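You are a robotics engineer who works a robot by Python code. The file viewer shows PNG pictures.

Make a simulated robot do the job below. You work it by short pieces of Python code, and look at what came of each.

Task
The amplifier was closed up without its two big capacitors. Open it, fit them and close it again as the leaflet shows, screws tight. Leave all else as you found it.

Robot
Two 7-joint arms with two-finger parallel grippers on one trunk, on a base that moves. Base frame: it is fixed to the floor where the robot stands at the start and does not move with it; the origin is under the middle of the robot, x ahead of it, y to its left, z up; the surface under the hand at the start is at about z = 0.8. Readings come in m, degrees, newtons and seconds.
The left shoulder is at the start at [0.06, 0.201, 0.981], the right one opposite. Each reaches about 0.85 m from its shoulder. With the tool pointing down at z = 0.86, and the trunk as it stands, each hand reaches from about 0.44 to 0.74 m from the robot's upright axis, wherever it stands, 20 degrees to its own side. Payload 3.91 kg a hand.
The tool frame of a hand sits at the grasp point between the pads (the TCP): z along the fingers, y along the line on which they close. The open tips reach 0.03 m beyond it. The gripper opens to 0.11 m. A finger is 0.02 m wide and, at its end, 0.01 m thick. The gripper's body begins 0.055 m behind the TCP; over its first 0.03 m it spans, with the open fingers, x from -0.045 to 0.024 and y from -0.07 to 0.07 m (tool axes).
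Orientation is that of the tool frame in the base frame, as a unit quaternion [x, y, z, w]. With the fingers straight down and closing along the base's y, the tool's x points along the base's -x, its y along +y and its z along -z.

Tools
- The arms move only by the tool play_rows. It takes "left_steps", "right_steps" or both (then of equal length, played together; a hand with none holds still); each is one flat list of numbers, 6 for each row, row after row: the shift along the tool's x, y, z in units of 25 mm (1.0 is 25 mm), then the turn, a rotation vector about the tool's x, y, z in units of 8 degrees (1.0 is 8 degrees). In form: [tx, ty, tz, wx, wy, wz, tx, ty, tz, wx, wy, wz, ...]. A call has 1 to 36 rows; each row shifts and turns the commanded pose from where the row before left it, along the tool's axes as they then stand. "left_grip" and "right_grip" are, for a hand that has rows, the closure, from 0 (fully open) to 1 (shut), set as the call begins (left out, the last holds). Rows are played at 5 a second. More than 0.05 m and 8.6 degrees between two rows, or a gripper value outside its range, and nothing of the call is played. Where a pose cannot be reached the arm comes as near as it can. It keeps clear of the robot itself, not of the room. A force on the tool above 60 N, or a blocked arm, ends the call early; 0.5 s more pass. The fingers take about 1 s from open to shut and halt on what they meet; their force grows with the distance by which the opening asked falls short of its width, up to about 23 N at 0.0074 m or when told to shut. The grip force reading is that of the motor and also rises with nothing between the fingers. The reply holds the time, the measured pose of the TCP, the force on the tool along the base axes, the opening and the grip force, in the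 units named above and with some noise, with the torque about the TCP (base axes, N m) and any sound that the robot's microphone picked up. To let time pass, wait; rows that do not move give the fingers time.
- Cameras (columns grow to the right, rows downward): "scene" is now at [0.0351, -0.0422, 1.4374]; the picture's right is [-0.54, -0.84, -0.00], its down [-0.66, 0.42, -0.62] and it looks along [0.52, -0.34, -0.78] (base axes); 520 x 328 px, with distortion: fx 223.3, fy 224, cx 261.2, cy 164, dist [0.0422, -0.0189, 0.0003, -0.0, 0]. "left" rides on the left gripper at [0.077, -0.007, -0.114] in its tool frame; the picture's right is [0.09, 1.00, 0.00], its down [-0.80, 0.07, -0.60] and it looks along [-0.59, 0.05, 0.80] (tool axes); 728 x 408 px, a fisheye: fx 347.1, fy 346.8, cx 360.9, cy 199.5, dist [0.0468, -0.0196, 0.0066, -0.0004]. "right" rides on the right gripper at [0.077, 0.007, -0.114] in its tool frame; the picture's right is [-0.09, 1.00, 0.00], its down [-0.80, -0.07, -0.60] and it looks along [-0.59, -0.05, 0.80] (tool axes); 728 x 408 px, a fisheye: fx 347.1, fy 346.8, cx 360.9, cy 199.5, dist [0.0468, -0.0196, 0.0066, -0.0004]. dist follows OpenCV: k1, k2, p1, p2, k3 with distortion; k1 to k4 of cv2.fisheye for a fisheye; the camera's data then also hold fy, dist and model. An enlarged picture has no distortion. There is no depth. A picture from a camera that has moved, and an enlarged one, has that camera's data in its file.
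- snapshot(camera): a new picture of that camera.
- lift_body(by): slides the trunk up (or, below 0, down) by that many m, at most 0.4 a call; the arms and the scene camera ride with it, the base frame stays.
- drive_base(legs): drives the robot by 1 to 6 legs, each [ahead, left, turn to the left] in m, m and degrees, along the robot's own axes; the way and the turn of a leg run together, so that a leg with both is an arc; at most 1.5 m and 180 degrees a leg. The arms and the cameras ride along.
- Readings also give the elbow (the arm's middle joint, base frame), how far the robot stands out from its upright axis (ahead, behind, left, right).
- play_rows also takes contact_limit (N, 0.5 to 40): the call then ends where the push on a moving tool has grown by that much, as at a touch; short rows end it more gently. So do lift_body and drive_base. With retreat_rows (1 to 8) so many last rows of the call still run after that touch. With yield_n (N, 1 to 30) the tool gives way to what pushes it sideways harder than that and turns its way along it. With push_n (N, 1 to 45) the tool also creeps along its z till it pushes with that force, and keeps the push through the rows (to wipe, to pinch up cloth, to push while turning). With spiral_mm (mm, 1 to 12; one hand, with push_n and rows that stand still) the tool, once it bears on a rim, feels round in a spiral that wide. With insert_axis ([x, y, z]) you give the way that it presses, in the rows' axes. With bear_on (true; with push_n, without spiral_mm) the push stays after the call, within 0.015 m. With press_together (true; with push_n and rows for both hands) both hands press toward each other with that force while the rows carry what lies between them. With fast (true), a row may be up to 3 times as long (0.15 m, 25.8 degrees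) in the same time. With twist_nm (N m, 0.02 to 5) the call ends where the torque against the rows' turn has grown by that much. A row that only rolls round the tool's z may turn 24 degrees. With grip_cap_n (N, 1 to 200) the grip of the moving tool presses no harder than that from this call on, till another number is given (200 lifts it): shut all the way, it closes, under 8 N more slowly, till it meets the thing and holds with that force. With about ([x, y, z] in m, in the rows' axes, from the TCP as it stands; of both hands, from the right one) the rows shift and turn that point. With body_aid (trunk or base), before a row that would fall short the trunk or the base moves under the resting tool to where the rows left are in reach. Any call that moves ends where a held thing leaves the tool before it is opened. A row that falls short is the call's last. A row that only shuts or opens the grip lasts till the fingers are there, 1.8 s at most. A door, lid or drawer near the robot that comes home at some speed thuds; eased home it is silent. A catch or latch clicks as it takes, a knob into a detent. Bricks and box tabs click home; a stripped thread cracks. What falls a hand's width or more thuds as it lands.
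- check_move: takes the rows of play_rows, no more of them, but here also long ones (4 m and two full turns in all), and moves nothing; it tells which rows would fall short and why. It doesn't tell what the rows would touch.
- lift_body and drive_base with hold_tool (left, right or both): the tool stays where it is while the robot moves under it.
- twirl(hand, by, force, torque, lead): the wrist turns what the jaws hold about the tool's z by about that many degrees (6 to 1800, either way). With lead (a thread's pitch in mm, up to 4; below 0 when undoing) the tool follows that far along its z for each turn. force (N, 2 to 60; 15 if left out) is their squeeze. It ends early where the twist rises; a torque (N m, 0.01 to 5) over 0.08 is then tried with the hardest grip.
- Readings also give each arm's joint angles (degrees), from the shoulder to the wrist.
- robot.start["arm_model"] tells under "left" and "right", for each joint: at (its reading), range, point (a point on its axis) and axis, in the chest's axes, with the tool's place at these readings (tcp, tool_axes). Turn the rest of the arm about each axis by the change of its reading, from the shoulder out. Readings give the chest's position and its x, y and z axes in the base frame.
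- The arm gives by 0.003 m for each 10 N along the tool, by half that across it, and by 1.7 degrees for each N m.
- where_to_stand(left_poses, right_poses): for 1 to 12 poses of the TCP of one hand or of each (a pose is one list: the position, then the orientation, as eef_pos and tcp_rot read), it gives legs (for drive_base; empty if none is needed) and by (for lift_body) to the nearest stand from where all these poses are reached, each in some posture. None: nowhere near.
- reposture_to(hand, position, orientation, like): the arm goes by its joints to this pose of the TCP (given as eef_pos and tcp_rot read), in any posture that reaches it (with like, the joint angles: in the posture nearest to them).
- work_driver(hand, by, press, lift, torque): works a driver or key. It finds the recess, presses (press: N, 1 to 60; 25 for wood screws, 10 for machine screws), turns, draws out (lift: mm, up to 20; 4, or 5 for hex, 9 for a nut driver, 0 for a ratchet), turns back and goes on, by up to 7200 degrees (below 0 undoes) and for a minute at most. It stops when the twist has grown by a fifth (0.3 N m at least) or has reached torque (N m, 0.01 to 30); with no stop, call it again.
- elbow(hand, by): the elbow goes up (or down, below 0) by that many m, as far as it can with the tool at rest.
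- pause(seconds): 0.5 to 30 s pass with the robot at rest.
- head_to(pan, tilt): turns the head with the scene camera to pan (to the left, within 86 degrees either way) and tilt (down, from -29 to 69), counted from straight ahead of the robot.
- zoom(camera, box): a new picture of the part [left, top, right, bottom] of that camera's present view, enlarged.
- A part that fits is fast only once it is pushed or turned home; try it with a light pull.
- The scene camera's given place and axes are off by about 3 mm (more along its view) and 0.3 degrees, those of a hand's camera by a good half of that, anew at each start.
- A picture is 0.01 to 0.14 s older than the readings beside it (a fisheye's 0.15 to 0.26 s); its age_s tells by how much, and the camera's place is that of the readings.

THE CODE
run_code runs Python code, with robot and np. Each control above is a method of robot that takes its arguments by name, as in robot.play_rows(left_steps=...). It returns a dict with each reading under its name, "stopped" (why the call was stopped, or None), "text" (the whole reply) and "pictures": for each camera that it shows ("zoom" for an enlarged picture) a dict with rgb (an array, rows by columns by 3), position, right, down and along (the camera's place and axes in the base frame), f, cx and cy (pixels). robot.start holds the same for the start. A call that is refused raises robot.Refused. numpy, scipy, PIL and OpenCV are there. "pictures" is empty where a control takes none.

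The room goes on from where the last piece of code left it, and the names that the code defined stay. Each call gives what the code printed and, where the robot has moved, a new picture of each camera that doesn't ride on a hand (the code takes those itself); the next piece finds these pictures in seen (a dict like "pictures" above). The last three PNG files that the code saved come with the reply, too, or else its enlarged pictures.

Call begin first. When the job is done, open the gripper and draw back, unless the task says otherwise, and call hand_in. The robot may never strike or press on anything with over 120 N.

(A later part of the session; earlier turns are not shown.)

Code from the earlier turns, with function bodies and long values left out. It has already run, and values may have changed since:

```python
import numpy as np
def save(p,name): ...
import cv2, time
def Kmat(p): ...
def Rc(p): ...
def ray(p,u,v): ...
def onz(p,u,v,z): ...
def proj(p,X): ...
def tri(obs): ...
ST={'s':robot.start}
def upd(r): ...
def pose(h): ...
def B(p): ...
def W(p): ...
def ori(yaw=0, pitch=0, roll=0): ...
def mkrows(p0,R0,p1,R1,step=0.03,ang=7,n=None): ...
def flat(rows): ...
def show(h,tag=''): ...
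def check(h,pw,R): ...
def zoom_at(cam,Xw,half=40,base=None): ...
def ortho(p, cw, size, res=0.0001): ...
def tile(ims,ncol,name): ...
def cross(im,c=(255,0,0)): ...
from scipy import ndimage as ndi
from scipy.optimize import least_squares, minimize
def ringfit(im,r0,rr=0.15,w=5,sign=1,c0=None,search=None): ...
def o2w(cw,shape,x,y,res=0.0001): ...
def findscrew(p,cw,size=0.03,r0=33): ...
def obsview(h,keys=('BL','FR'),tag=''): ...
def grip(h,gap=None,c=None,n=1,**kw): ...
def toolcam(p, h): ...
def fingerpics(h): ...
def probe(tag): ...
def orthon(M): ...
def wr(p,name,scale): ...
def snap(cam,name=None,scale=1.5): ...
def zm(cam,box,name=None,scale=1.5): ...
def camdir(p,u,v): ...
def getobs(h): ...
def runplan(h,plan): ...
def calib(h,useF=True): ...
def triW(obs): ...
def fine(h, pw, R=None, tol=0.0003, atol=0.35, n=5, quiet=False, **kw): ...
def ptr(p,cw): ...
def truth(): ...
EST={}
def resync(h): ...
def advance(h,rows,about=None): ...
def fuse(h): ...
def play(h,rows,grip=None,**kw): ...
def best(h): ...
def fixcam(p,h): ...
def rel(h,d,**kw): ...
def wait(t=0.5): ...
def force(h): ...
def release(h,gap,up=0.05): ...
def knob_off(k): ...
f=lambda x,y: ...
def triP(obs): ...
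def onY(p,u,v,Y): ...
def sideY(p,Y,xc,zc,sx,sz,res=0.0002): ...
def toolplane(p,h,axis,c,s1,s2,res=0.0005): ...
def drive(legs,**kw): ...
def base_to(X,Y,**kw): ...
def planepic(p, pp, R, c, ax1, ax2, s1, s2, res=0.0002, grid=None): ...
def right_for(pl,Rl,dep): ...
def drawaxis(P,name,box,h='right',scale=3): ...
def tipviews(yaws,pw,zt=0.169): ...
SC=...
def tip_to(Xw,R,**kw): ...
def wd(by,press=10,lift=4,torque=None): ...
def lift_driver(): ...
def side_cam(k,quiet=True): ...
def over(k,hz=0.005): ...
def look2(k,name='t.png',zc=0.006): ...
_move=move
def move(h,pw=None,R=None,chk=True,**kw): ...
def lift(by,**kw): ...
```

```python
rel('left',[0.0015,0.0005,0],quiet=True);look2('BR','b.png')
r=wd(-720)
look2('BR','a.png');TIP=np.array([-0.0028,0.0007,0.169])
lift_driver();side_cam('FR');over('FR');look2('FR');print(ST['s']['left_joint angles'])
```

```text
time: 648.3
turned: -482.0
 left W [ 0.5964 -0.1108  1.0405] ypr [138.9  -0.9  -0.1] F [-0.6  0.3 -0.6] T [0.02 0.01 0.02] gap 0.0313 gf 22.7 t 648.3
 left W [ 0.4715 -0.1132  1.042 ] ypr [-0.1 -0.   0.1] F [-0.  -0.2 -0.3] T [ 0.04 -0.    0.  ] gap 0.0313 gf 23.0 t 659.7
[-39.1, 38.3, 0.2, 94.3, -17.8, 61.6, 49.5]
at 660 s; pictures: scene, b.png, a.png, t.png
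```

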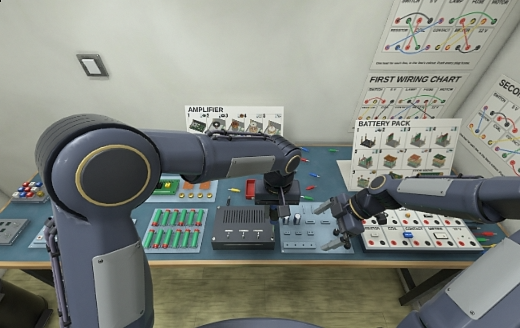

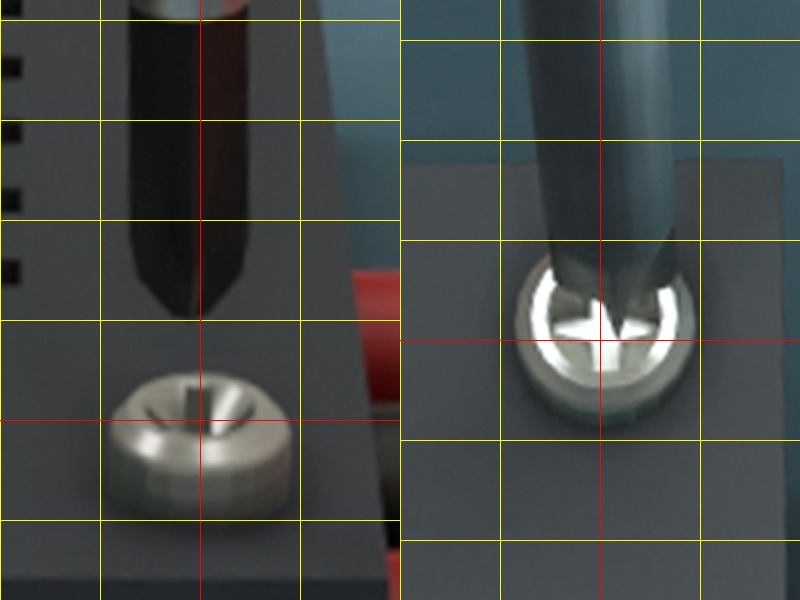

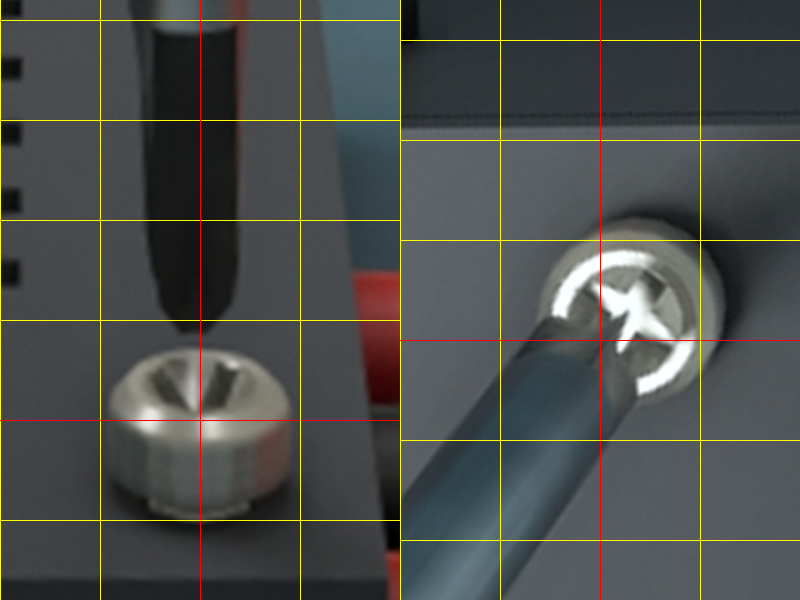

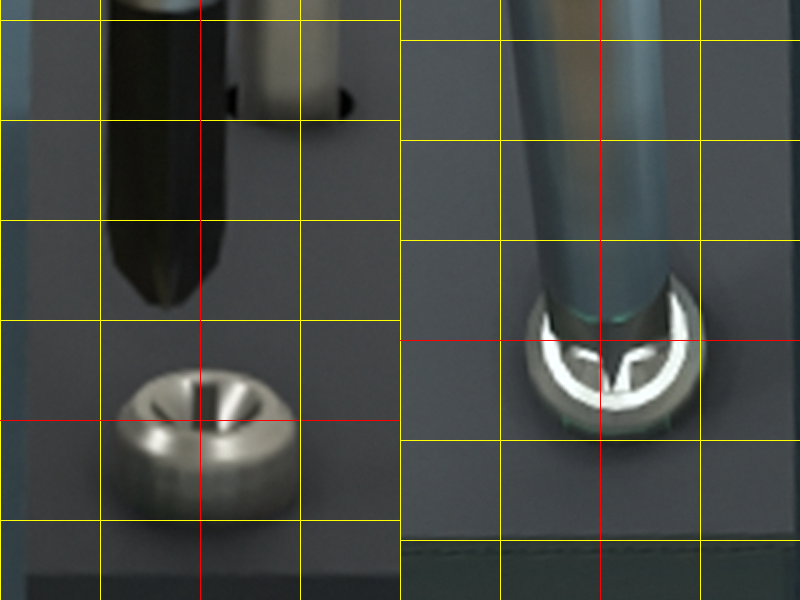

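```python
rel('left',[0.002,0.0,0],quiet=True);look2('FR','b.png')
r=wd(-720)
look2('FR','a.png');TIP=np.array([-0.0018,0.0007,0.169])
lift_driver();move('left',[0.48,0.26,1.13],ori(0));print(ST['s']['left_joint angles'])
```

```text
time: 725.6
turned: -719.0
 left W [ 0.4751 -0.1108  1.0372] ypr [104.3  -0.6  -0.1] F [ 1.4  1.  -0.8] T [-0.05 -0.02  0.01] gap 0.0313 gf 22.7 t 725.6
 left W [0.4784 0.2625 1.1302] ypr [-0.2 -0.1 -0.1] F [-0.   0.1 -0.2] T [ 0.02 -0.    0.03] gap 0.0313 gf 22.9 t 735.0
[-16.4, 8.9, -26.9, 94.7, -16.2, 74.4, -6.5]
at 735 s; pictures: scene, b.png, a.png
```

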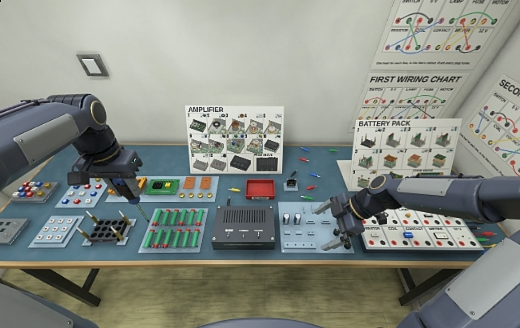

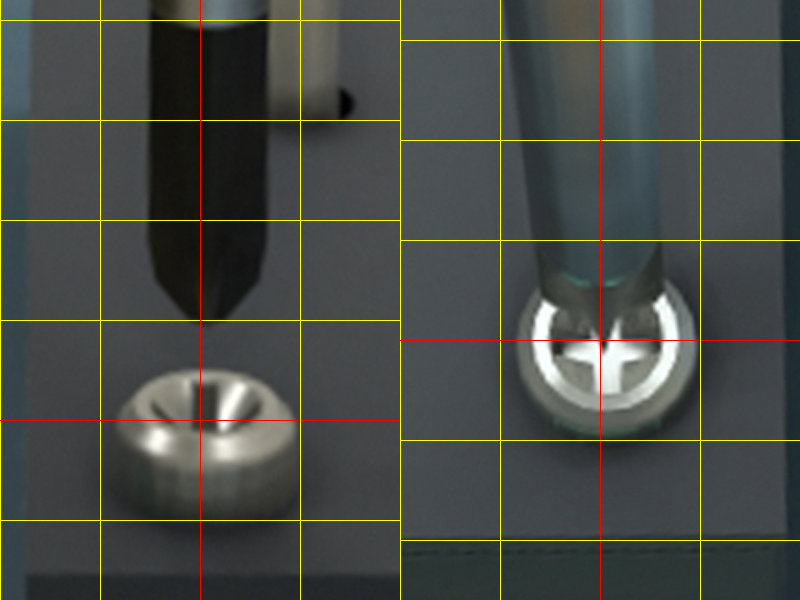

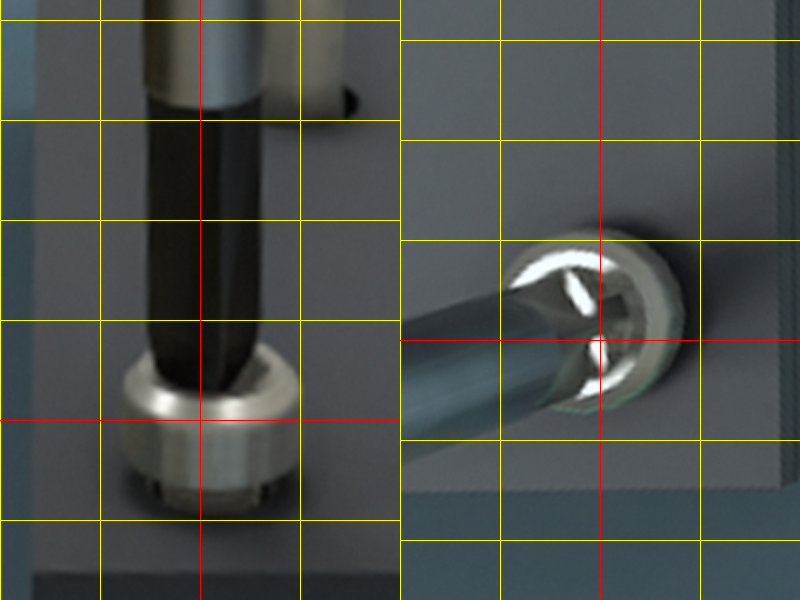

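```python
move('right',[0.50,-0.2,1.0],ori(0,0),grip=1-0.018/0.11)
def hover(h,xy,z,R=None):
    R=ori(0) if R is None else R
    move(h,[*xy[:2],z+0.03],R,quiet=True);move(h,[*xy[:2],z+0.015],R,quiet=True);move(h,[*xy[:2],z+0.007],R,quiet=True);move(h,[*xy[:2],z],R,step=0.004,quiet=True)
def seering(h,X,r0=33,size=0.024):
    wait();P=snap(h);z=zoom_at(h,X,35,P);Xf,rr,s,im=findscrew(z,X,size,r0);pp,R=z['tcp']
    print('ring',Xf,'r',round(rr,1),'s',round(s,2),'in tool',np.round(R.inv().apply(B(Xf)-pp)*1000,2));return Xf,z,im
k='FR';hover('right',SC[k],0.908)
Xf,z,im=seering('right',SC[k]+[0,0,0.0016])
r=move('right',[*SC[k][:2],0.892],ori(0),step=0.001,contact_limit=2.5);print(force('right'));show('right')
Xf,z,im2=seering('right',SC[k]+[0,0,0.0016]);wr(z,'a.png',1);tile([im,im2],2,'t.png');
```

```text
right W [ 0.4997 -0.2001  1.0002] ypr [-0.1 -0.2  0.1] F [-0.3  0.5  0.3] T [ 0.   -0.01  0.  ] gap 0.0181 gf 0.1 t 739.0
ring [ 0.4746 -0.1122  0.8699] r 32.4 s 0.94 in tool [ 0.62 -0.64 38.12]
STOPPED: stopped in row 16 (right hand): the force on the tool changed by as much as was asked; the commanded pose now lies on the row's line, as far along as the tool got
 right W [ 0.475  -0.113   0.8952] ypr [-0.1  0.3  0.1] F [-0.5 -1.1  0.7] T [0.02 0.01 0.01] gap 0.0181 gf 0.0 t 746.5
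[ 0.59 -1.05 -0.9 ]
 right W [ 0.475  -0.1129  0.8952] ypr [-0.1  0.3  0.1] F [ 0.6 -1.1 -0.9] T [ 0.02 -0.    0.  ] gap 0.0181 gf 0.1 t 747.0
ring [ 0.4748 -0.1127  0.8699] r 32.7 s 0.97 in tool [ 0.35  0.21 25.3 ]
at 747 s; pictures: scene, a.png, t.png
```

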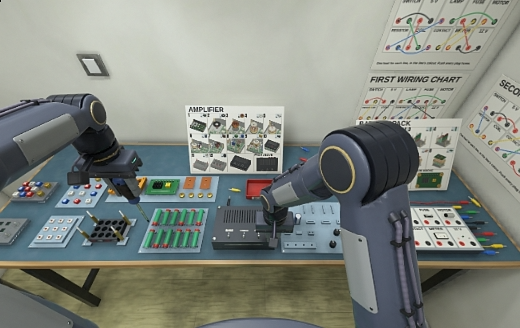

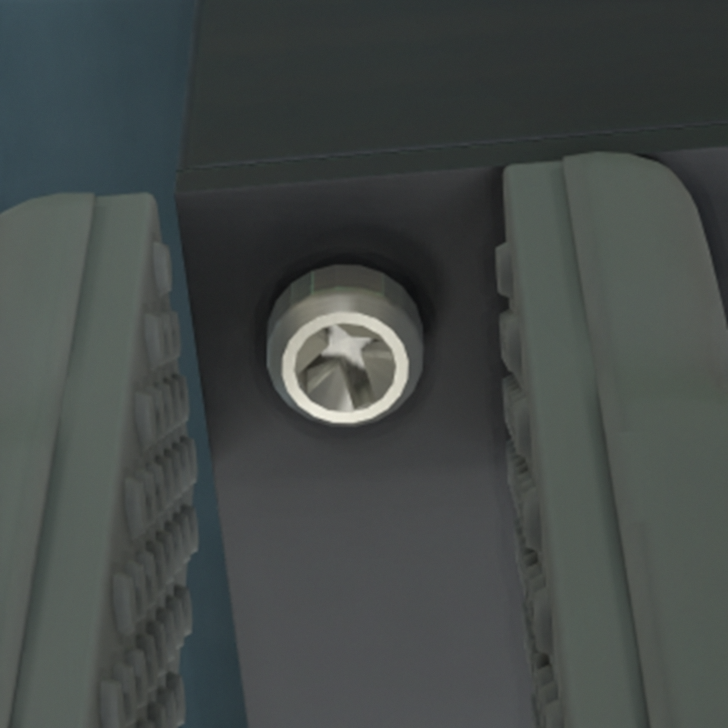

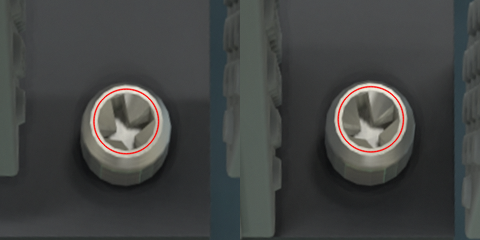

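```python
def brief(r): print('\n'.join(l for l in r['text'].split('\n') if not l.startswith(('left_','right_','chest','trunk','robot x','stands','head'))))
def tw(by,lead,force=15,torque=None,h='right'):
    kw={} if torque is None else dict(torque=torque)
    r=upd(robot.twirl(hand=h,by=by,force=force,lead=lead,**kw));resync(h);brief(r);show(h);return r
rel('right',[0,0,0.0009],quiet=True)
r=tw(-1800,-0.8)
wait();P=snap('right');z=zoom_at('right',SC['FR']+[0,0,0.004],35,P);wr(z,'a.png',1)
```

```text
time: 793.6
fingers rolled: -770.0
strokes: 5
stopped: it has come off its thread and is still held
 right W [ 0.4757 -0.113   0.9044] ypr [-129.4    0.5    0.2] F [-0.   0.1  0.5] T [ 0.   -0.01 -0.01] gap 0.0084 gf 13.5 t 793.6
at 794 s; pictures: scene, a.png
```

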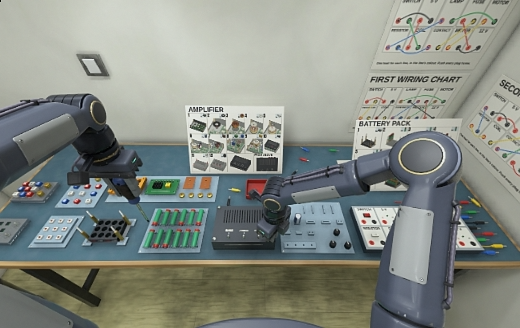

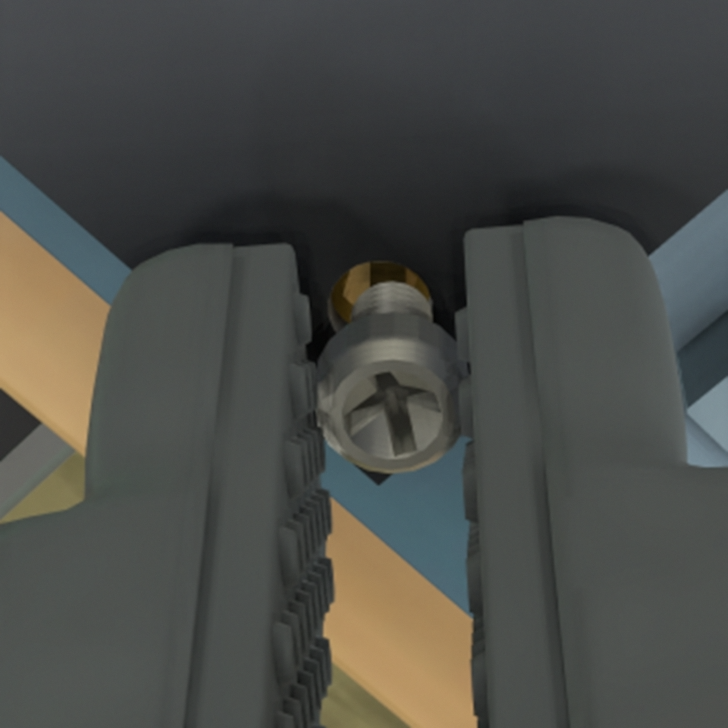

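```python
rel('right',[0,0,0.012],step=0.003,contact_limit=3,quiet=True);rel('right',[0,0,0.02],quiet=True)
def findhole(p,cw,r0,size=0.02,sign=-1):
    im=ortho(p,cw,size);g=cv2.GaussianBlur(im.astype(np.float32).mean(2),(0,0),1.2)
    th=np.linspace(0,2*np.pi,90,endpoint=False);cs,sn=np.cos(th),np.sin(th)
    def S(x,y,r):
        f=lambda q:ndi.map_coordinates(g,[y+q*sn,x+q*cs],order=1,mode='nearest')
        v=sign*(f(r-2.5)-f(r+2.5));return np.mean(np.tanh((np.abs(v) if sign==2 else v)/30))
    c=im.shape[0]/2;bs=max((S(x,y,r0),x,y) for x in np.arange(c-45,c+45,3) for y in np.arange(c-45,c+45,3))
    x0=np.array([bs[1],bs[2],r0]);o=minimize(lambda q:-S(*q),x0,method='Nelder-Mead',options=dict(initial_simplex=x0+np.r_[np.zeros((1,3)),np.eye(3)*2],xatol=0.05))
    x,y,r=o.x;im=im.copy();cv2.circle(im,(int(x*16),int(y*16)),int(abs(r)*16),(255,0,0),1,cv2.LINE_AA,4)
    return o2w(cw,im.shape,x,y),r,-o.fun,im
HH=[np.array([0.480,y,0.817]) for y in(-0.169,-0.196,-0.224,-0.252)]
obs=[[] for _ in HH];ims=[]
for pw,yw in(([0.48,-0.21,0.93],-90),([0.50,-0.21,0.92],0),([0.48,-0.21,0.93],90)):
    move('right',pw,ori(yw),ang=8);wait();P=snap('right')
    for i,X in enumerate(HH):
        z=zoom_at('right',X,35,P);Xf,rr,s,im=findhole(z,X,27);ims.append(im);print(yw,i,Xf,round(rr,1),round(s,2))
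        if s>0.7: obs[i].append((z,Xf))
tile(ims,4,'t.png')
for o in obs:
    if len(o)>1: print(triW(o))
```

```text
Traceback (most recent call last):
  File "code49", line 16, in <module>
    move('right',pw,ori(yw),ang=8);wait();P=snap('right')
    ~~~~^^^^^^^^^^^^^^^^^^^^^^^^^^
  File "code43", line 7, in move
    if 'every row is in reach' not in c['text']: raise RuntimeError('unreachable: '+c['text'])
                                                 ^^^^^^^^^^^^^^^^^^^^^^^^^^^^^^^^^^^^^^^^^^^^^
RuntimeError: unreachable: right hand would fall short: row 3, 4, 5 (row 3: joint 7 at its end (1 is at the shoulder); short by 0.01 m and 4.0 degrees; another posture of the arm reaches the last pose; with body_aid the robot looks for a place from which the rows are in reach)
at 796 s; pictures: scene
```

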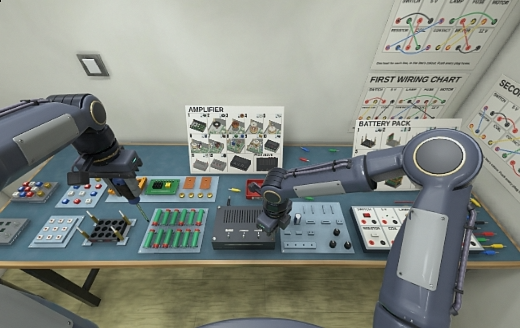

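```python
def spin(h,yaw=0):
    # roll about the tool's z to this yaw, on the side that keeps joint 7 in range
    R0=EST[h][1];d=(R0.inv()*ori(yaw));q=d.as_quat();t=np.degrees(2*np.arctan2(q[2],q[3]));t=(t+180)%360-180
    j=ST['s'][h+'_joint angles'][6];sg=1 if h=='right' else -1
    t=min((t-360,t,t+360),key=lambda x:abs(j+sg*x));n=max(1,int(np.ceil(abs(t)/12)))
    play(h,[[0,0,0,0,0,t/n/8]]*n);move(h,None,ori(yaw),quiet=True)
print(ST['s']['right_joint angles']);spin('right',90);print(ST['s']['right_joint angles'])
for pw,yw in(([0.48,-0.21,0.93],90),([0.50,-0.21,0.92],0),([0.48,-0.21,0.93],-90)):
    move('right',pw,ori(yw),ang=8);wait();P=snap('right')
    for i,X in enumerate(HH):
        z=zoom_at('right',X,35,P);Xf,rr,s,im=findhole(z,X,27);ims.append(im);print(yw,i,Xf,round(rr,1),round(s,2))
        if s>0.7: obs[i].append((z,Xf))
tile(ims,4,'t.png')
for o in obs:
    if len(o)>1: print(triW(o))
```

```text
[1.4, 48.0, 35.9, 108.1, -55.6, 57.5, -161.2]
[-20.1, 41.8, 6.9, 108.1, -33.2, 44.6, -37.2]
 right W [ 0.4801 -0.2101  0.9294] ypr [89.9 -0.   0.2] F [-0.8  0.2 -0.7] T [0.   0.02 0.03] gap 0.0081 gf 22.7 t 800.7
90 0 [ 0.4827 -0.1721  0.817 ] 35.6 0.5
90 1 [ 0.4791 -0.1951  0.817 ] 28.3 1.0
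90 2 [ 0.4791 -0.223   0.817 ] 28.3 1.0
90 3 [ 0.4792 -0.2509  0.817 ] 28.3 0.99
 right W [ 0.5014 -0.2099  0.9215] ypr [ 0.3  0.  -0.1] F [-0.2 -0.4 -0.8] T [ 0.01 -0.    0.03] gap 0.0081 gf 23.0 t 804.1
0 0 [ 0.4793 -0.1668  0.817 ] 28.4 1.0
0 1 [ 0.4793 -0.1947  0.817 ] 28.5 1.0
0 2 [ 0.4794 -0.2226  0.817 ] 28.4 0.99
0 3 [ 0.4794 -0.2504  0.817 ] 28.4 0.99
 right W [ 0.4801 -0.2078  0.9299] ypr [-90.1  -0.1   0.1] F [-0.8 -0.  -0.3] T [0.01 0.06 0.01] gap 0.0081 gf 23.1 t 807.3
-90 0 [ 0.4795 -0.1663  0.817 ] 28.3 1.0
-90 1 [ 0.4796 -0.1941  0.817 ] 28.3 1.0
-90 2 [ 0.4796 -0.2219  0.817 ] 28.3 0.99
-90 3 [ 0.4786 -0.2562  0.817 ] 26.6 0.41
(array([ 0.4796, -0.1665,  0.8158]), array([0.09, 0.09]))
(array([ 0.4794, -0.1946,  0.8157]), array([0.33, 0.24, 0.15]))
(array([ 0.4795, -0.2226,  0.8156]), array([0.34, 0.24, 0.16]))
(array([ 0.4794, -0.2507,  0.8162]), array([0.24, 0.24]))
at 808 s; pictures: scene, t.png
```

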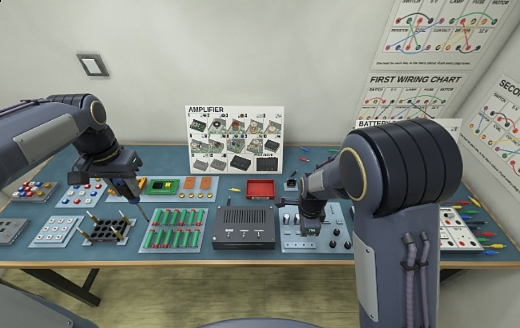

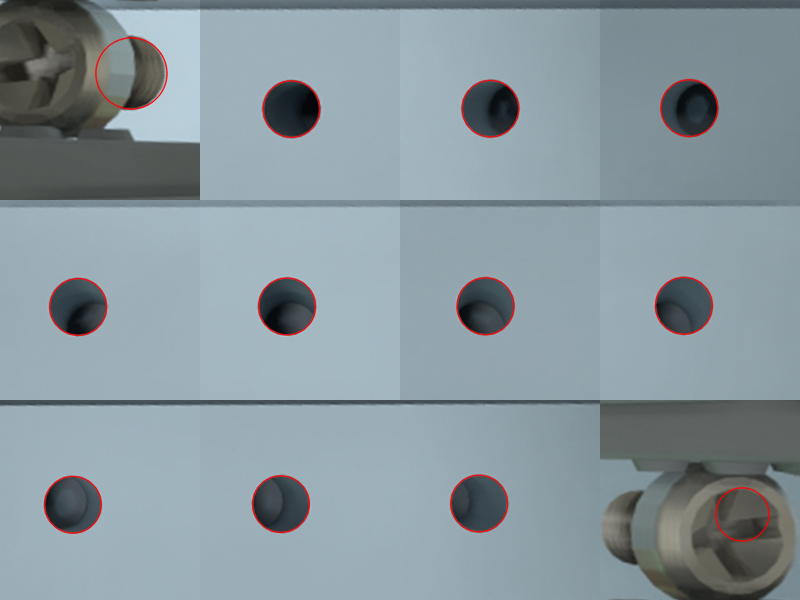

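```python
HH=[np.array([0.4794,y,0.816]) for y in(-0.1666,-0.1946,-0.2226,-0.2506)]
move('right',[0.53,-0.13,1.04],ori(0),ang=8)
OBSL=([0.48,0.13,1.06],ori(-90,50))
move('left',[0.48,0.26,1.13],ori(-90,0));move('left',*OBSL,step=0.025);wait()
def sideview(zc=0.032,size=0.03,name=None,res=0.00005,grid=0.005):
    wait();P=snap('left');pp,R=best('right');z=zoom_at('left',W(pp+R.apply([0,0,zc])),30,P)
    cdir=R.inv().apply(pp-z['position']);ax=np.array([1.,0,0]) if abs(cdir[1])>abs(cdir[0]) else np.array([0,1.,0])
    return planepic(z,pp,R,[0,0,zc],ax,[0,0,1],size,size,res,grid=grid)
def ownview(zc=0.032,size=0.03,res=0.00005,h='right'):
    P=snap(h);pp,R=best(h);z=zoom_at(h,W(pp+R.apply([0,0,zc])),35,P)
    return planepic(z,pp,R,[0,0,zc],[0,1,0],[1,0,0],size,size,res,grid=0.005),z
a=sideview();b,zo=ownview(0.026);snap('left','a.png')
move('right',[0.53,-0.13,1.04],ori(90),ang=8);c=sideview()
tile([a,c,b],3,'t.png');
```

```text
right W [ 0.5295 -0.1291  1.0406] ypr [ 0.2 -0.1 -0.2] F [-0.4  0.5  0.2] T [ 0.    0.01 -0.01] gap 0.0081 gf 23.2 t 810.6
 left W [0.481  0.2626 1.1313] ypr [-90.1   0.2  -0.4] F [ 0.9  0.6 -0.8] T [-0.01  0.04  0.  ] gap 0.0313 gf 22.9 t 814.4
 left W [0.4806 0.1327 1.0606] ypr [-89.8  50.   -0.5] F [-0.2  0.  -0.9] T [0.05 0.01 0.04] gap 0.0313 gf 22.2 t 816.5
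 right W [ 0.5296 -0.1296  1.0415] ypr [90.   0.1 -0.1] F [0.4 0.2 0.8] T [ 0.05 -0.03 -0.01] gap 0.0081 gf 22.8 t 820.3
at 821 s; pictures: scene, a.png, t.png
```

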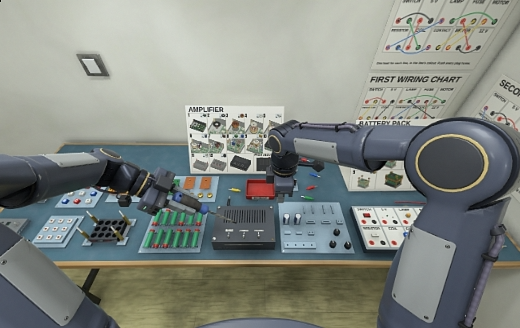

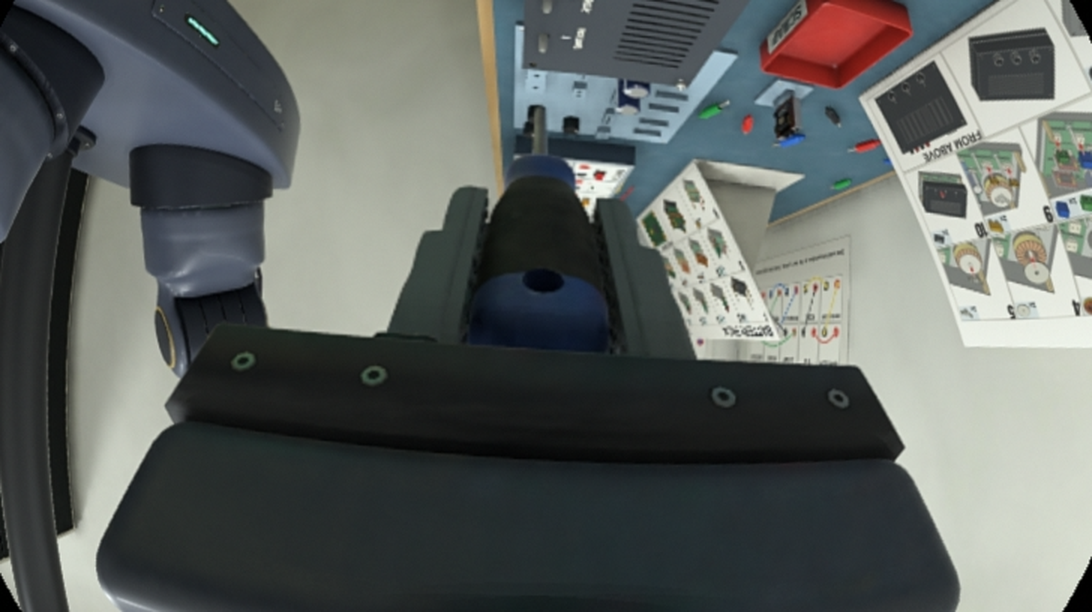

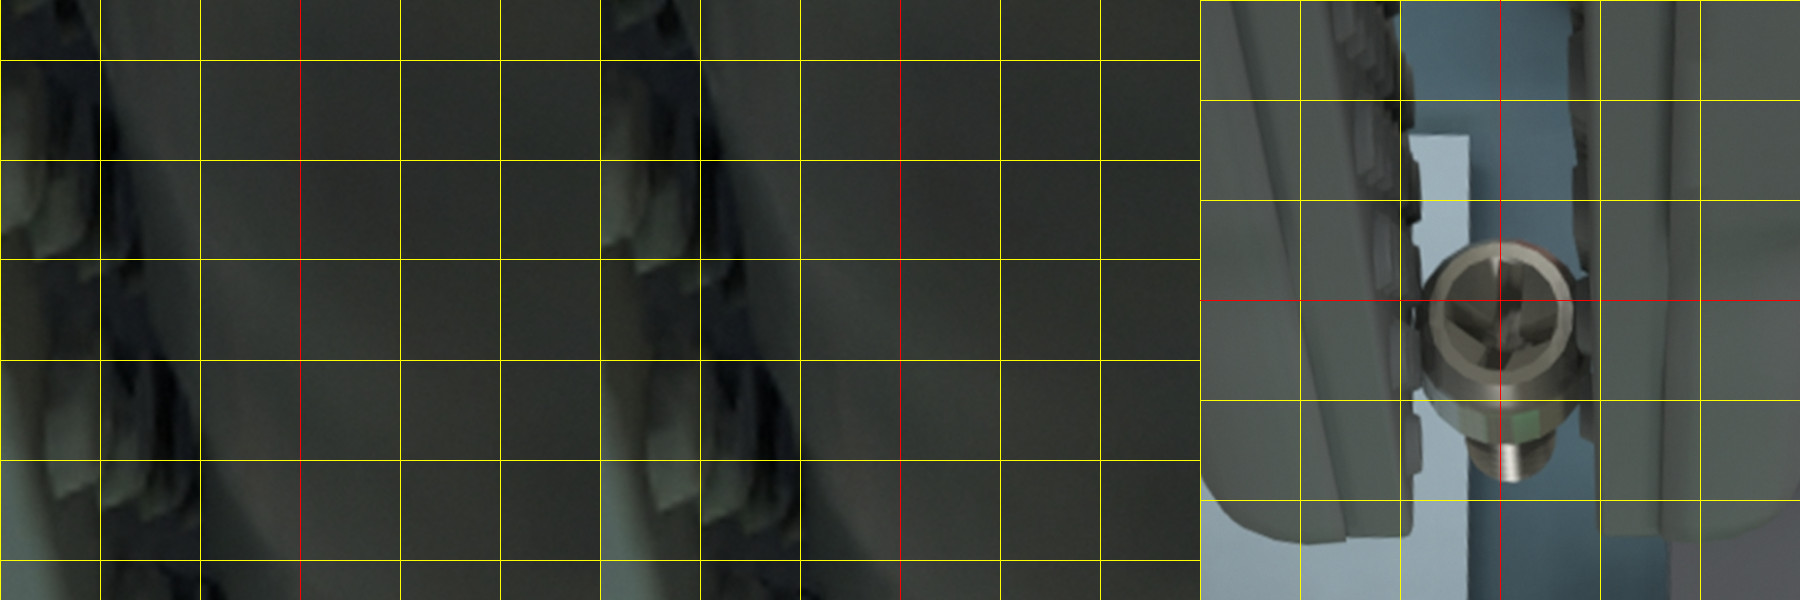

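```python
OBSL=([0.48,0.13,1.09],ori(-90,68))
move('left',*OBSL,step=0.025);c=sideview()
move('right',[0.53,-0.13,1.04],ori(0),ang=8);a=sideview();b,zo=ownview(0.026)
tile([a,c,b],3,'t.png');
```

```text
left W [0.4801 0.1309 1.0917] ypr [-89.9  67.9   0. ] F [-0.3 -0.  -1.3] T [ 0.03 -0.02  0.  ] gap 0.0313 gf 23.5 t 821.9
 right W [ 0.5296 -0.1298  1.0386] ypr [-0.2 -0.1 -0.1] F [-0.1 -0.   0. ] T [-0.01 -0.06  0.01] gap 0.0081 gf 22.9 t 825.1
at 826 s; pictures: scene, t.png
```

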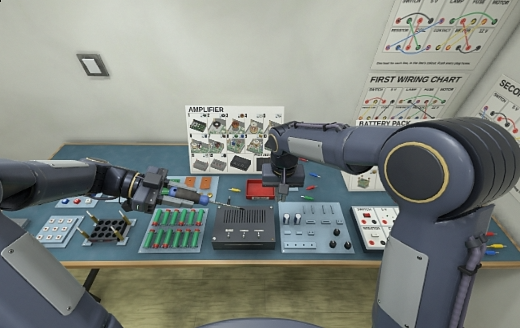

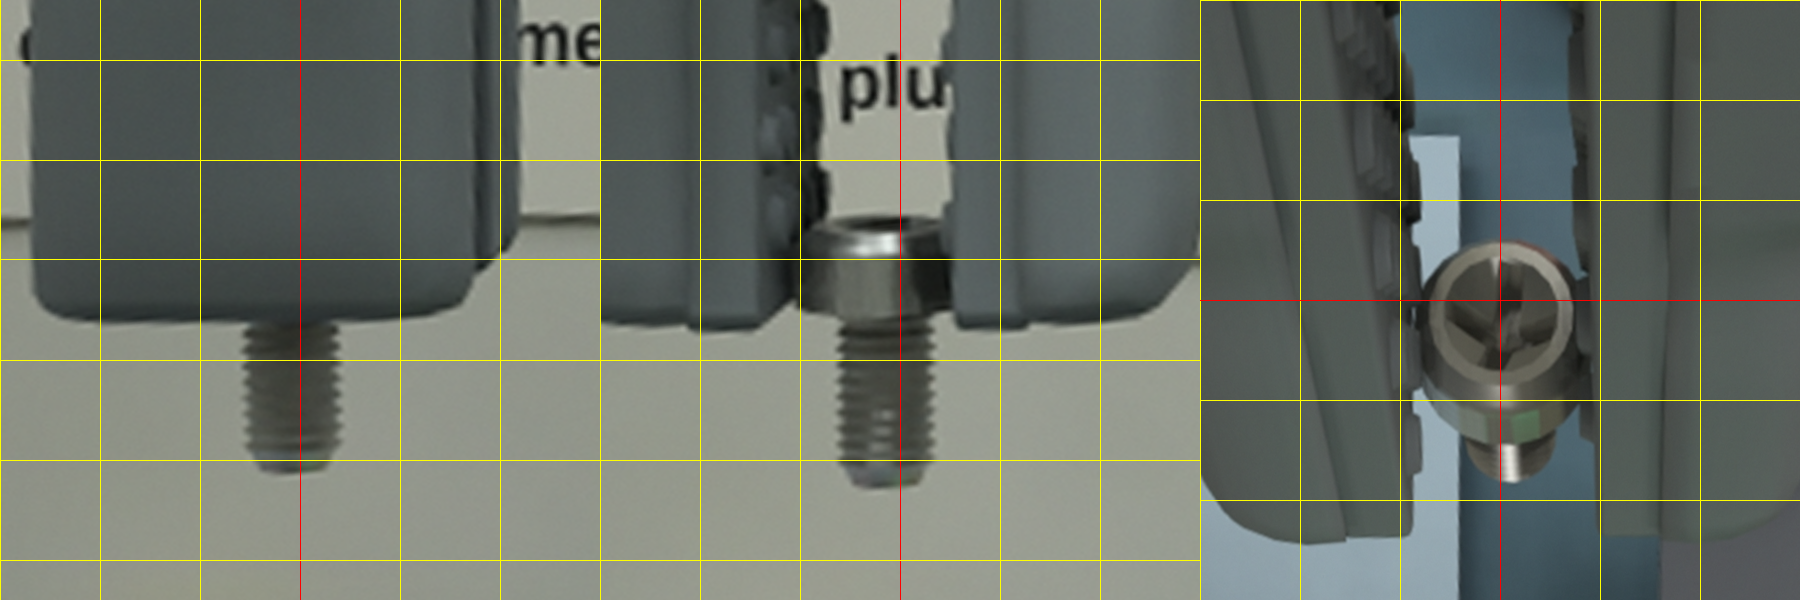

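```python
move('left',[0.48,0.27,1.12],OBSL[1],step=0.025,quiet=True)
def held_screw(zt=0.026,h='right'):
    P=snap(h);pp,R=best(h);z=zoom_at(h,W(pp+R.apply([0,0,zt])),35,P)
    im=planepic(z,pp,R,[0,0,zt],[0,1,0],[1,0,0],0.016,0.016,0.0001);(x,y,r),s=ringfit(im,32.5,rr=0.08)
    o=np.array([(y-79.5)*1e-4,(x-79.5)*1e-4,zt]);print('held ring',np.round(o*1000,2),round(r,1),round(s,2));return o,z
def servo(h,X,r0,off,n=3,tol=0.0003,finder=None,size=0.02):
    # bring the tool-frame point off (x,y) over the round feature near X
    X=np.array(X,float)
    for i in range(n):
        wait();P=snap(h);z=zoom_at(h,X,35,P);Xf,rr,s,im=(finder or findhole)(z,X,r0,size);pp,R=z['tcp']
        a=pp+R.apply([off[0],off[1],off[2] if len(off)>2 else 0.035]);e=Xf-W(a);e[2]=0
        ec=Xf-W(EST[h][0]+EST[h][1].apply([off[0],off[1],off[2] if len(off)>2 else 0.035]));ec[2]=0
        print('servo',Xf,round(rr,1),round(s,2),'err',np.round(e[:2]*1000,2),'cmd err',np.round(ec[:2]*1000,2))
        assert s>0.6 and np.linalg.norm(e)<0.004
        if np.linalg.norm(ec)<tol: break
        rel(h,ec*(1 if i==0 else 0.6),quiet=True)
    return Xf,z,im
def stow(i):
    X=HH[i];off,_=held_screw();off[2]=0.0384
    move('right',[*X[:2],0.95],ori(0),quiet=True);hover('right',X,X[2]+0.0384+0.011)
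    Xf,z,im=servo('right',X,28,off);wr(z,'b.png',1)
    p=W(EST['right'][0]);r=move('right',[p[0],p[1],X[2]+0.0306-0.002],step=0.001,contact_limit=2.5);zz=W(pose('right')[0])[2]
    print('depth of tip mm',round((X[2]+0.0384-zz)*1000,1),force('right'));P=snap('right');z=zoom_at('right',X,35,P);wr(z,'a.png',1)
    return X[2]+0.0384-zz
d=stow(0)
```

```text
held ring [ 0.69  0.06 26.  ] 31.9 0.67
servo [ 0.4783 -0.1666  0.816 ] 28.4 0.85 err [-0.33 -0.59] cmd err [-0.38 -0.24]
servo [ 0.4781 -0.1667  0.816 ] 28.4 0.86 err [-0.34 -0.6 ] cmd err [-0.2  -0.13]
STOPPED: stopped in row 21 (right hand): the force on the tool changed by as much as was asked; the commanded pose now lies on the row's line, as far along as the tool got
 right W [ 0.4805 -0.1659  0.846 ] ypr [-0.1 -0.   0. ] F [0.  0.2 0. ] T [-0.03 -0.01  0.03] gap 0.0081 gf 22.6 t 837.9
depth of tip mm 8.4 [ 0.34 -0.51 -0.6 ]
at 838 s; pictures: scene, b.png, a.png
```

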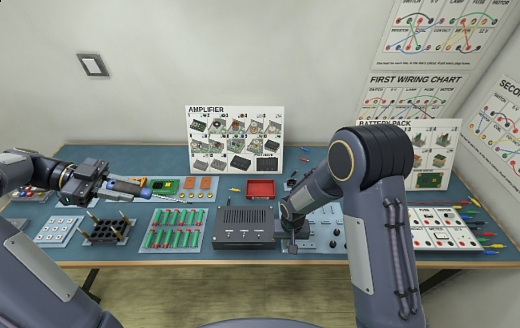

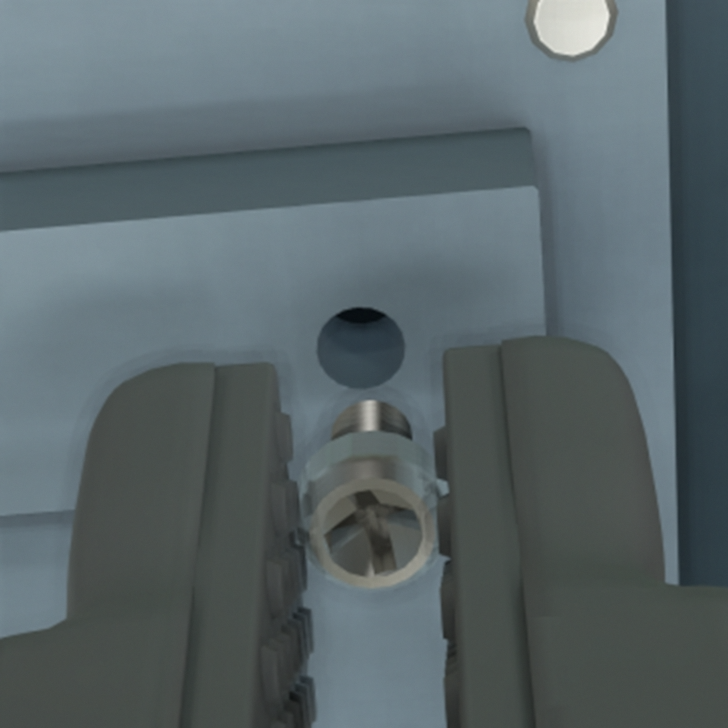

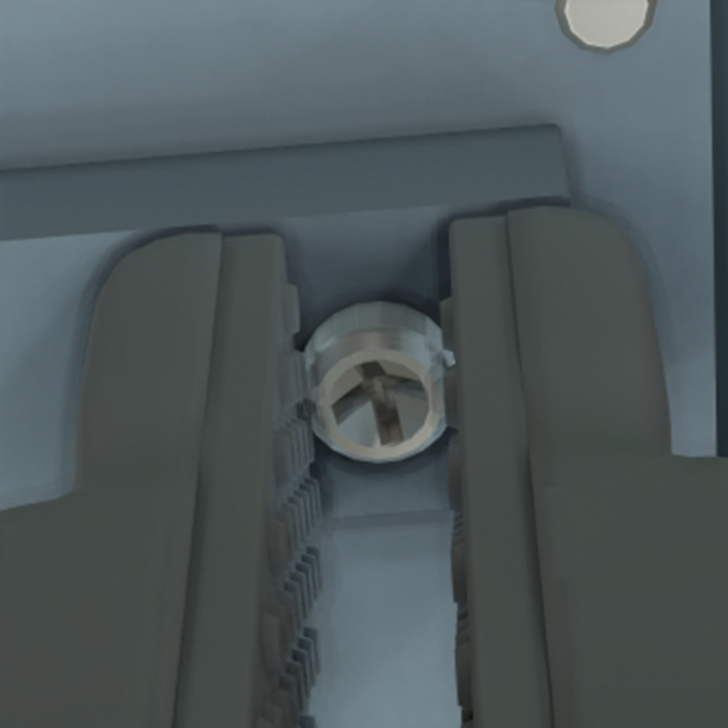

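```python
def let_go(gap=0.016,up=0.10):
    rel('right',[0,0,0.0004],quiet=True);grip('right',gap);wait();rel('right',[0,0,0.012],step=0.004,quiet=True);rel('right',[0,0,up-0.012],quiet=True)
def ringfinder(z,X,r0,size): return findscrew(z,X,size,r0)
def unscrew(k,rise=0.0016):
    move('right',[*SC[k][:2],0.95],ori(0),grip=1-0.018/0.11,quiet=True);hover('right',SC[k],0.908)
    servo('right',SC[k]+[0,0,rise],32.5,[0,0],finder=ringfinder)
    p=W(EST['right'][0]);r=move('right',[p[0],p[1],0.892],step=0.001,contact_limit=2.5)
    assert r['stopped'] and W(pose('right')[0])[2]<0.897
    Xf,z,im=seering('right',SC[k]+[0,0,rise]);e=Xf-W(EST['right'][0]);
    rel('right',[0,0,0.0009],quiet=True)
    r=tw(-1800,-0.8)
    assert 'still held' in r['text']
    rel('right',[0,0,0.012],step=0.003,contact_limit=3,quiet=True);rel('right',[0,0,0.025],quiet=True);spin('right',0);show('right')
    assert ST['s']['right_finger_gap']>0.007
let_go()
unscrew('BR',0.0011);d=stow(1)
```

```text
servo [ 0.5969 -0.1111  0.8694] 32.6 0.61 err [0.35 0.45] cmd err [ 0.25 -0.04]
STOPPED: stopped in row 17 (right hand): the force on the tool changed by as much as was asked; the commanded pose now lies on the row's line, as far along as the tool got
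 right W [ 0.596  -0.1101  0.8951] ypr [ 0.1  0.2 -0.2] F [-0.3 -0.9  1. ] T [ 0.03 -0.05 -0.02] gap 0.018 gf 0.0 t 851.4
ring [ 0.5971 -0.1107  0.8694] r 32.8 s 0.71 in tool [-0.97 -0.49 25.75]
time: 907.6
fingers rolled: -930.0
strokes: 6
stopped: it has come off its thread and is still held
 right W [ 0.5964 -0.1121  0.9034] ypr [-148.7    0.     0.1] F [-0.8  1.1  0.1] T [-0.03  0.01  0.01] gap 0.0078 gf 18.8 t 907.6
 right W [ 0.5969 -0.1114  0.9412] ypr [0.1 0.1 0. ] F [-0.4  0.5  0.5] T [ 0.04  0.04 -0.02] gap 0.0078 gf 19.4 t 914.0
held ring [ 1.25  0.11 26.  ] 31.7 0.44
servo [ 0.4789 -0.1945  0.816 ] 28.2 0.76 err [1.03 0.42] cmd err [0.82 0.13]
servo [ 0.4791 -0.1946  0.816 ] 28.5 0.94 err [ 0.53 -0.46] cmd err [ 0.32 -0.22]
servo [ 0.4798 -0.1951  0.816 ] 28.4 0.9 err [ 0.74 -0.26] cmd err [ 0.84 -0.6 ]
STOPPED: stopped in row 21 (right hand): the force on the tool changed by as much as was asked; the commanded pose now lies on the row's line, as far along as the tool got
 right W [ 0.4795 -0.1943  0.8468] ypr [0.1 0.1 0. ] F [ 0.2  0.3 -0.2] T [0.   0.02 0.01] gap 0.0078 gf 18.8 t 925.7
depth of tip mm 7.6 [0.1  0.26 0.  ]
at 926 s; pictures: scene, b.png, a.png
```

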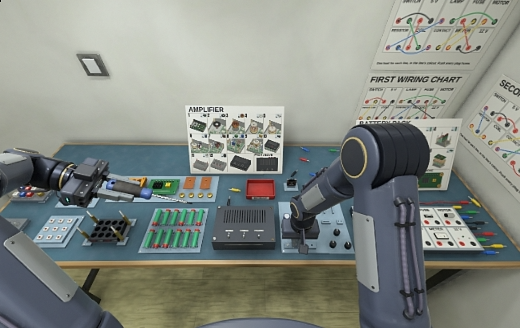

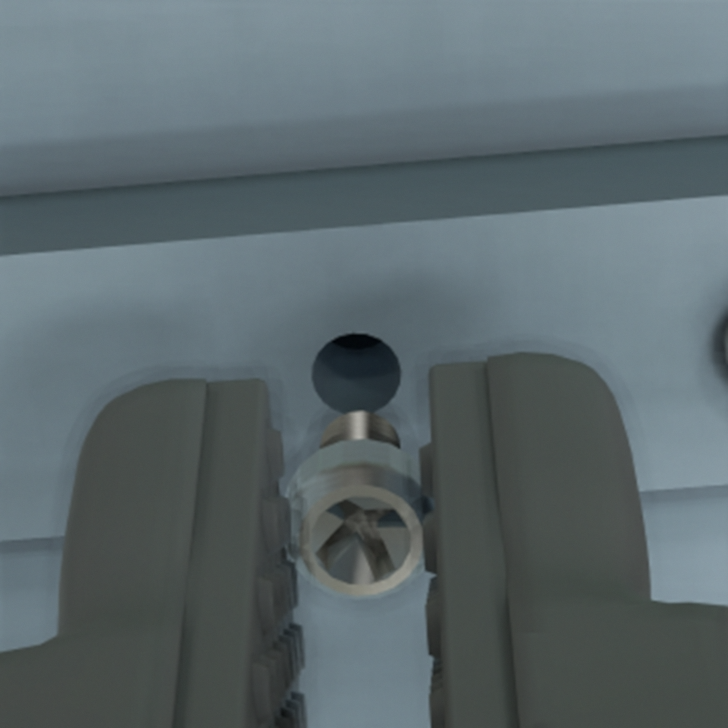

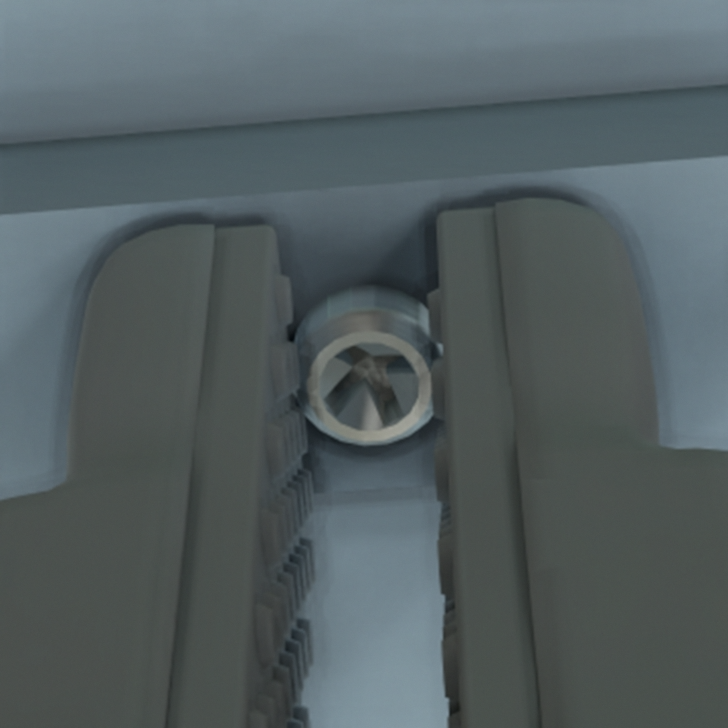

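```python
let_go()
move('left',[0.45,0.40,1.15],ori(-90,10),step=0.025)
unscrew('FL');d=stow(2);assert d>0.007
let_go()
unscrew('BL');d=stow(3);assert d>0.007
let_go()
move('right',[0.52,-0.2,0.98],ori(0));wait();snap('right','r.png');
```

```text
left W [0.4491 0.4    1.1524] ypr [-89.8   9.9   0.1] F [-0.4  0.2 -1.7] T [-0.01  0.04 -0.03] gap 0.0313 gf 23.2 t 932.4
(resync right [ 1.9 -0.8  2.5] )
servo [0.4742 0.0801 0.8699] 32.8 0.89 err [ 1.48 -1.32] cmd err [ 1.06 -1.02]
servo [0.4745 0.0805 0.8699] 32.8 0.88 err [0.2  0.25] cmd err [0.24 0.33]
servo [0.4746 0.0806 0.8699] 32.8 0.89 err [0.2  0.24] cmd err [0.17 0.22]
STOPPED: stopped in row 13 (right hand): the force on the tool changed by as much as was asked; the commanded pose now lies on the row's line, as far along as the tool got
 right W [0.4734 0.0802 0.8953] ypr [-0.3 -0.4 -0.3] F [ 0.1 -0.4  0.3] T [0.01 0.03 0.02] gap 0.0177 gf 0.1 t 943.9
ring [0.4737 0.0793 0.8699] r 33.0 s 0.86 in tool [-0.4  -0.84 25.45]
time: 977.1
fingers rolled: -600.0
strokes: 4
stopped: it has come off its thread and is still held
 right W [0.4756 0.0798 0.9033] ypr [-119.9   -0.    -0.1] F [-0.2  0.1  0.2] T [ 0.03 -0.01 -0.02] gap 0.0082 gf 12.9 t 977.1
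 right W [0.4741 0.0795 0.9395] ypr [0.1 0.2 0. ] F [-0.6 -0.3  0.3] T [-0.04  0.    0.03] gap 0.008 gf 22.7 t 984.3
held ring [-0.43 -0.05 26.  ] 32.3 0.68
servo [ 0.4803 -0.2228  0.816 ] 28.6 0.88 err [-0.11 -0.08] cmd err [ 0.22 -0.13]
STOPPED: stopped in row 21 (right hand): the force on the tool changed by as much as was asked; the commanded pose now lies on the row's line, as far along as the tool got
 right W [ 0.4797 -0.2229  0.8466] ypr [ 0.1 -0.   0.1] F [0.1 0.9 2. ] T [0.02 0.02 0.01] gap 0.008 gf 23.5 t 995.4
depth of tip mm 7.8 [ 0.57 -0.29  2.5 ]
(resync right [ 0.6 -3.2 -1.2] )
servo [0.5961 0.0799 0.8699] 32.7 0.67 err [-0.15 -0.96] cmd err [ 0.09 -1.1 ]
servo [0.5963 0.0803 0.8699] 32.8 0.63 err [0.26 0.06] cmd err [0.27 0.32]
servo [0.5952 0.0818 0.8699] 32.6 0.68 err [-0.34  0.07] cmd err [-1.06  1.63]
STOPPED: stopped in row 16 (right hand): the force on the tool changed by as much as was asked; the commanded pose now lies on the row's line, as far along as the tool got
 right W [0.596  0.0823 0.8951] ypr [-0.1  0.1  0.1] F [ 0.1 -0.9  0.3] T [ 0.01  0.02 -0.01] gap 0.0178 gf 0.0 t 1012.4
ring [0.5962 0.0809 0.8699] r 33.0 s 0.62 in tool [-0.11 -1.44 25.2 ]
time: 1058.4
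fingers rolled: -750.0
strokes: 5
stopped: it has come off its thread and is still held
 right W [0.5953 0.0817 0.9028] ypr [-149.2    0.5    0.4] F [0.  0.7 0.6] T [0.01 0.02 0.  ] gap 0.0082 gf 15.1 t 1058.4
 right W [0.596  0.0819 0.9415] ypr [ 0.2  0.2 -0.2] F [0.4 0.5 0.9] T [-0.02 -0.01  0.  ] gap 0.0082 gf 14.5 t 1064.8
held ring [ 0.85  0.02 26.  ] 31.7 0.53
servo [ 0.4806 -0.2506  0.816 ] 28.3 0.64 err [ 1.82 -0.2 ] cmd err [ 1.93 -0.06]
servo [ 0.4799 -0.2503  0.816 ] 28.4 0.8 err [-0.64 -0.45] cmd err [-0.59  0.04]
servo [ 0.48   -0.2501  0.816 ] 28.5 0.74 err [-0.36 -0.06] cmd err [-0.21  0.23]
STOPPED: stopped in row 21 (right hand): the force on the tool changed by as much as was asked; the commanded pose now lies on the row's line, as far along as the tool got
 right W [ 0.4797 -0.2515  0.8459] ypr [-0.2  0.   0.4] F [-0.4  1.   1.1] T [ 0.02 -0.02 -0.03] gap 0.0082 gf 15.3 t 1078.4
depth of tip mm 8.5 [0.37 0.39 2.  ]
 right W [ 0.5185 -0.198   0.9785] ypr [ 0.4 -0.2 -0.4] F [ 0.6 -0.3  0.4] T [ 0.03 -0.03  0.02] gap 0.0159 gf 0.0 t 1084.1
at 1085 s; pictures: scene, b.png, a.png, r.png
```

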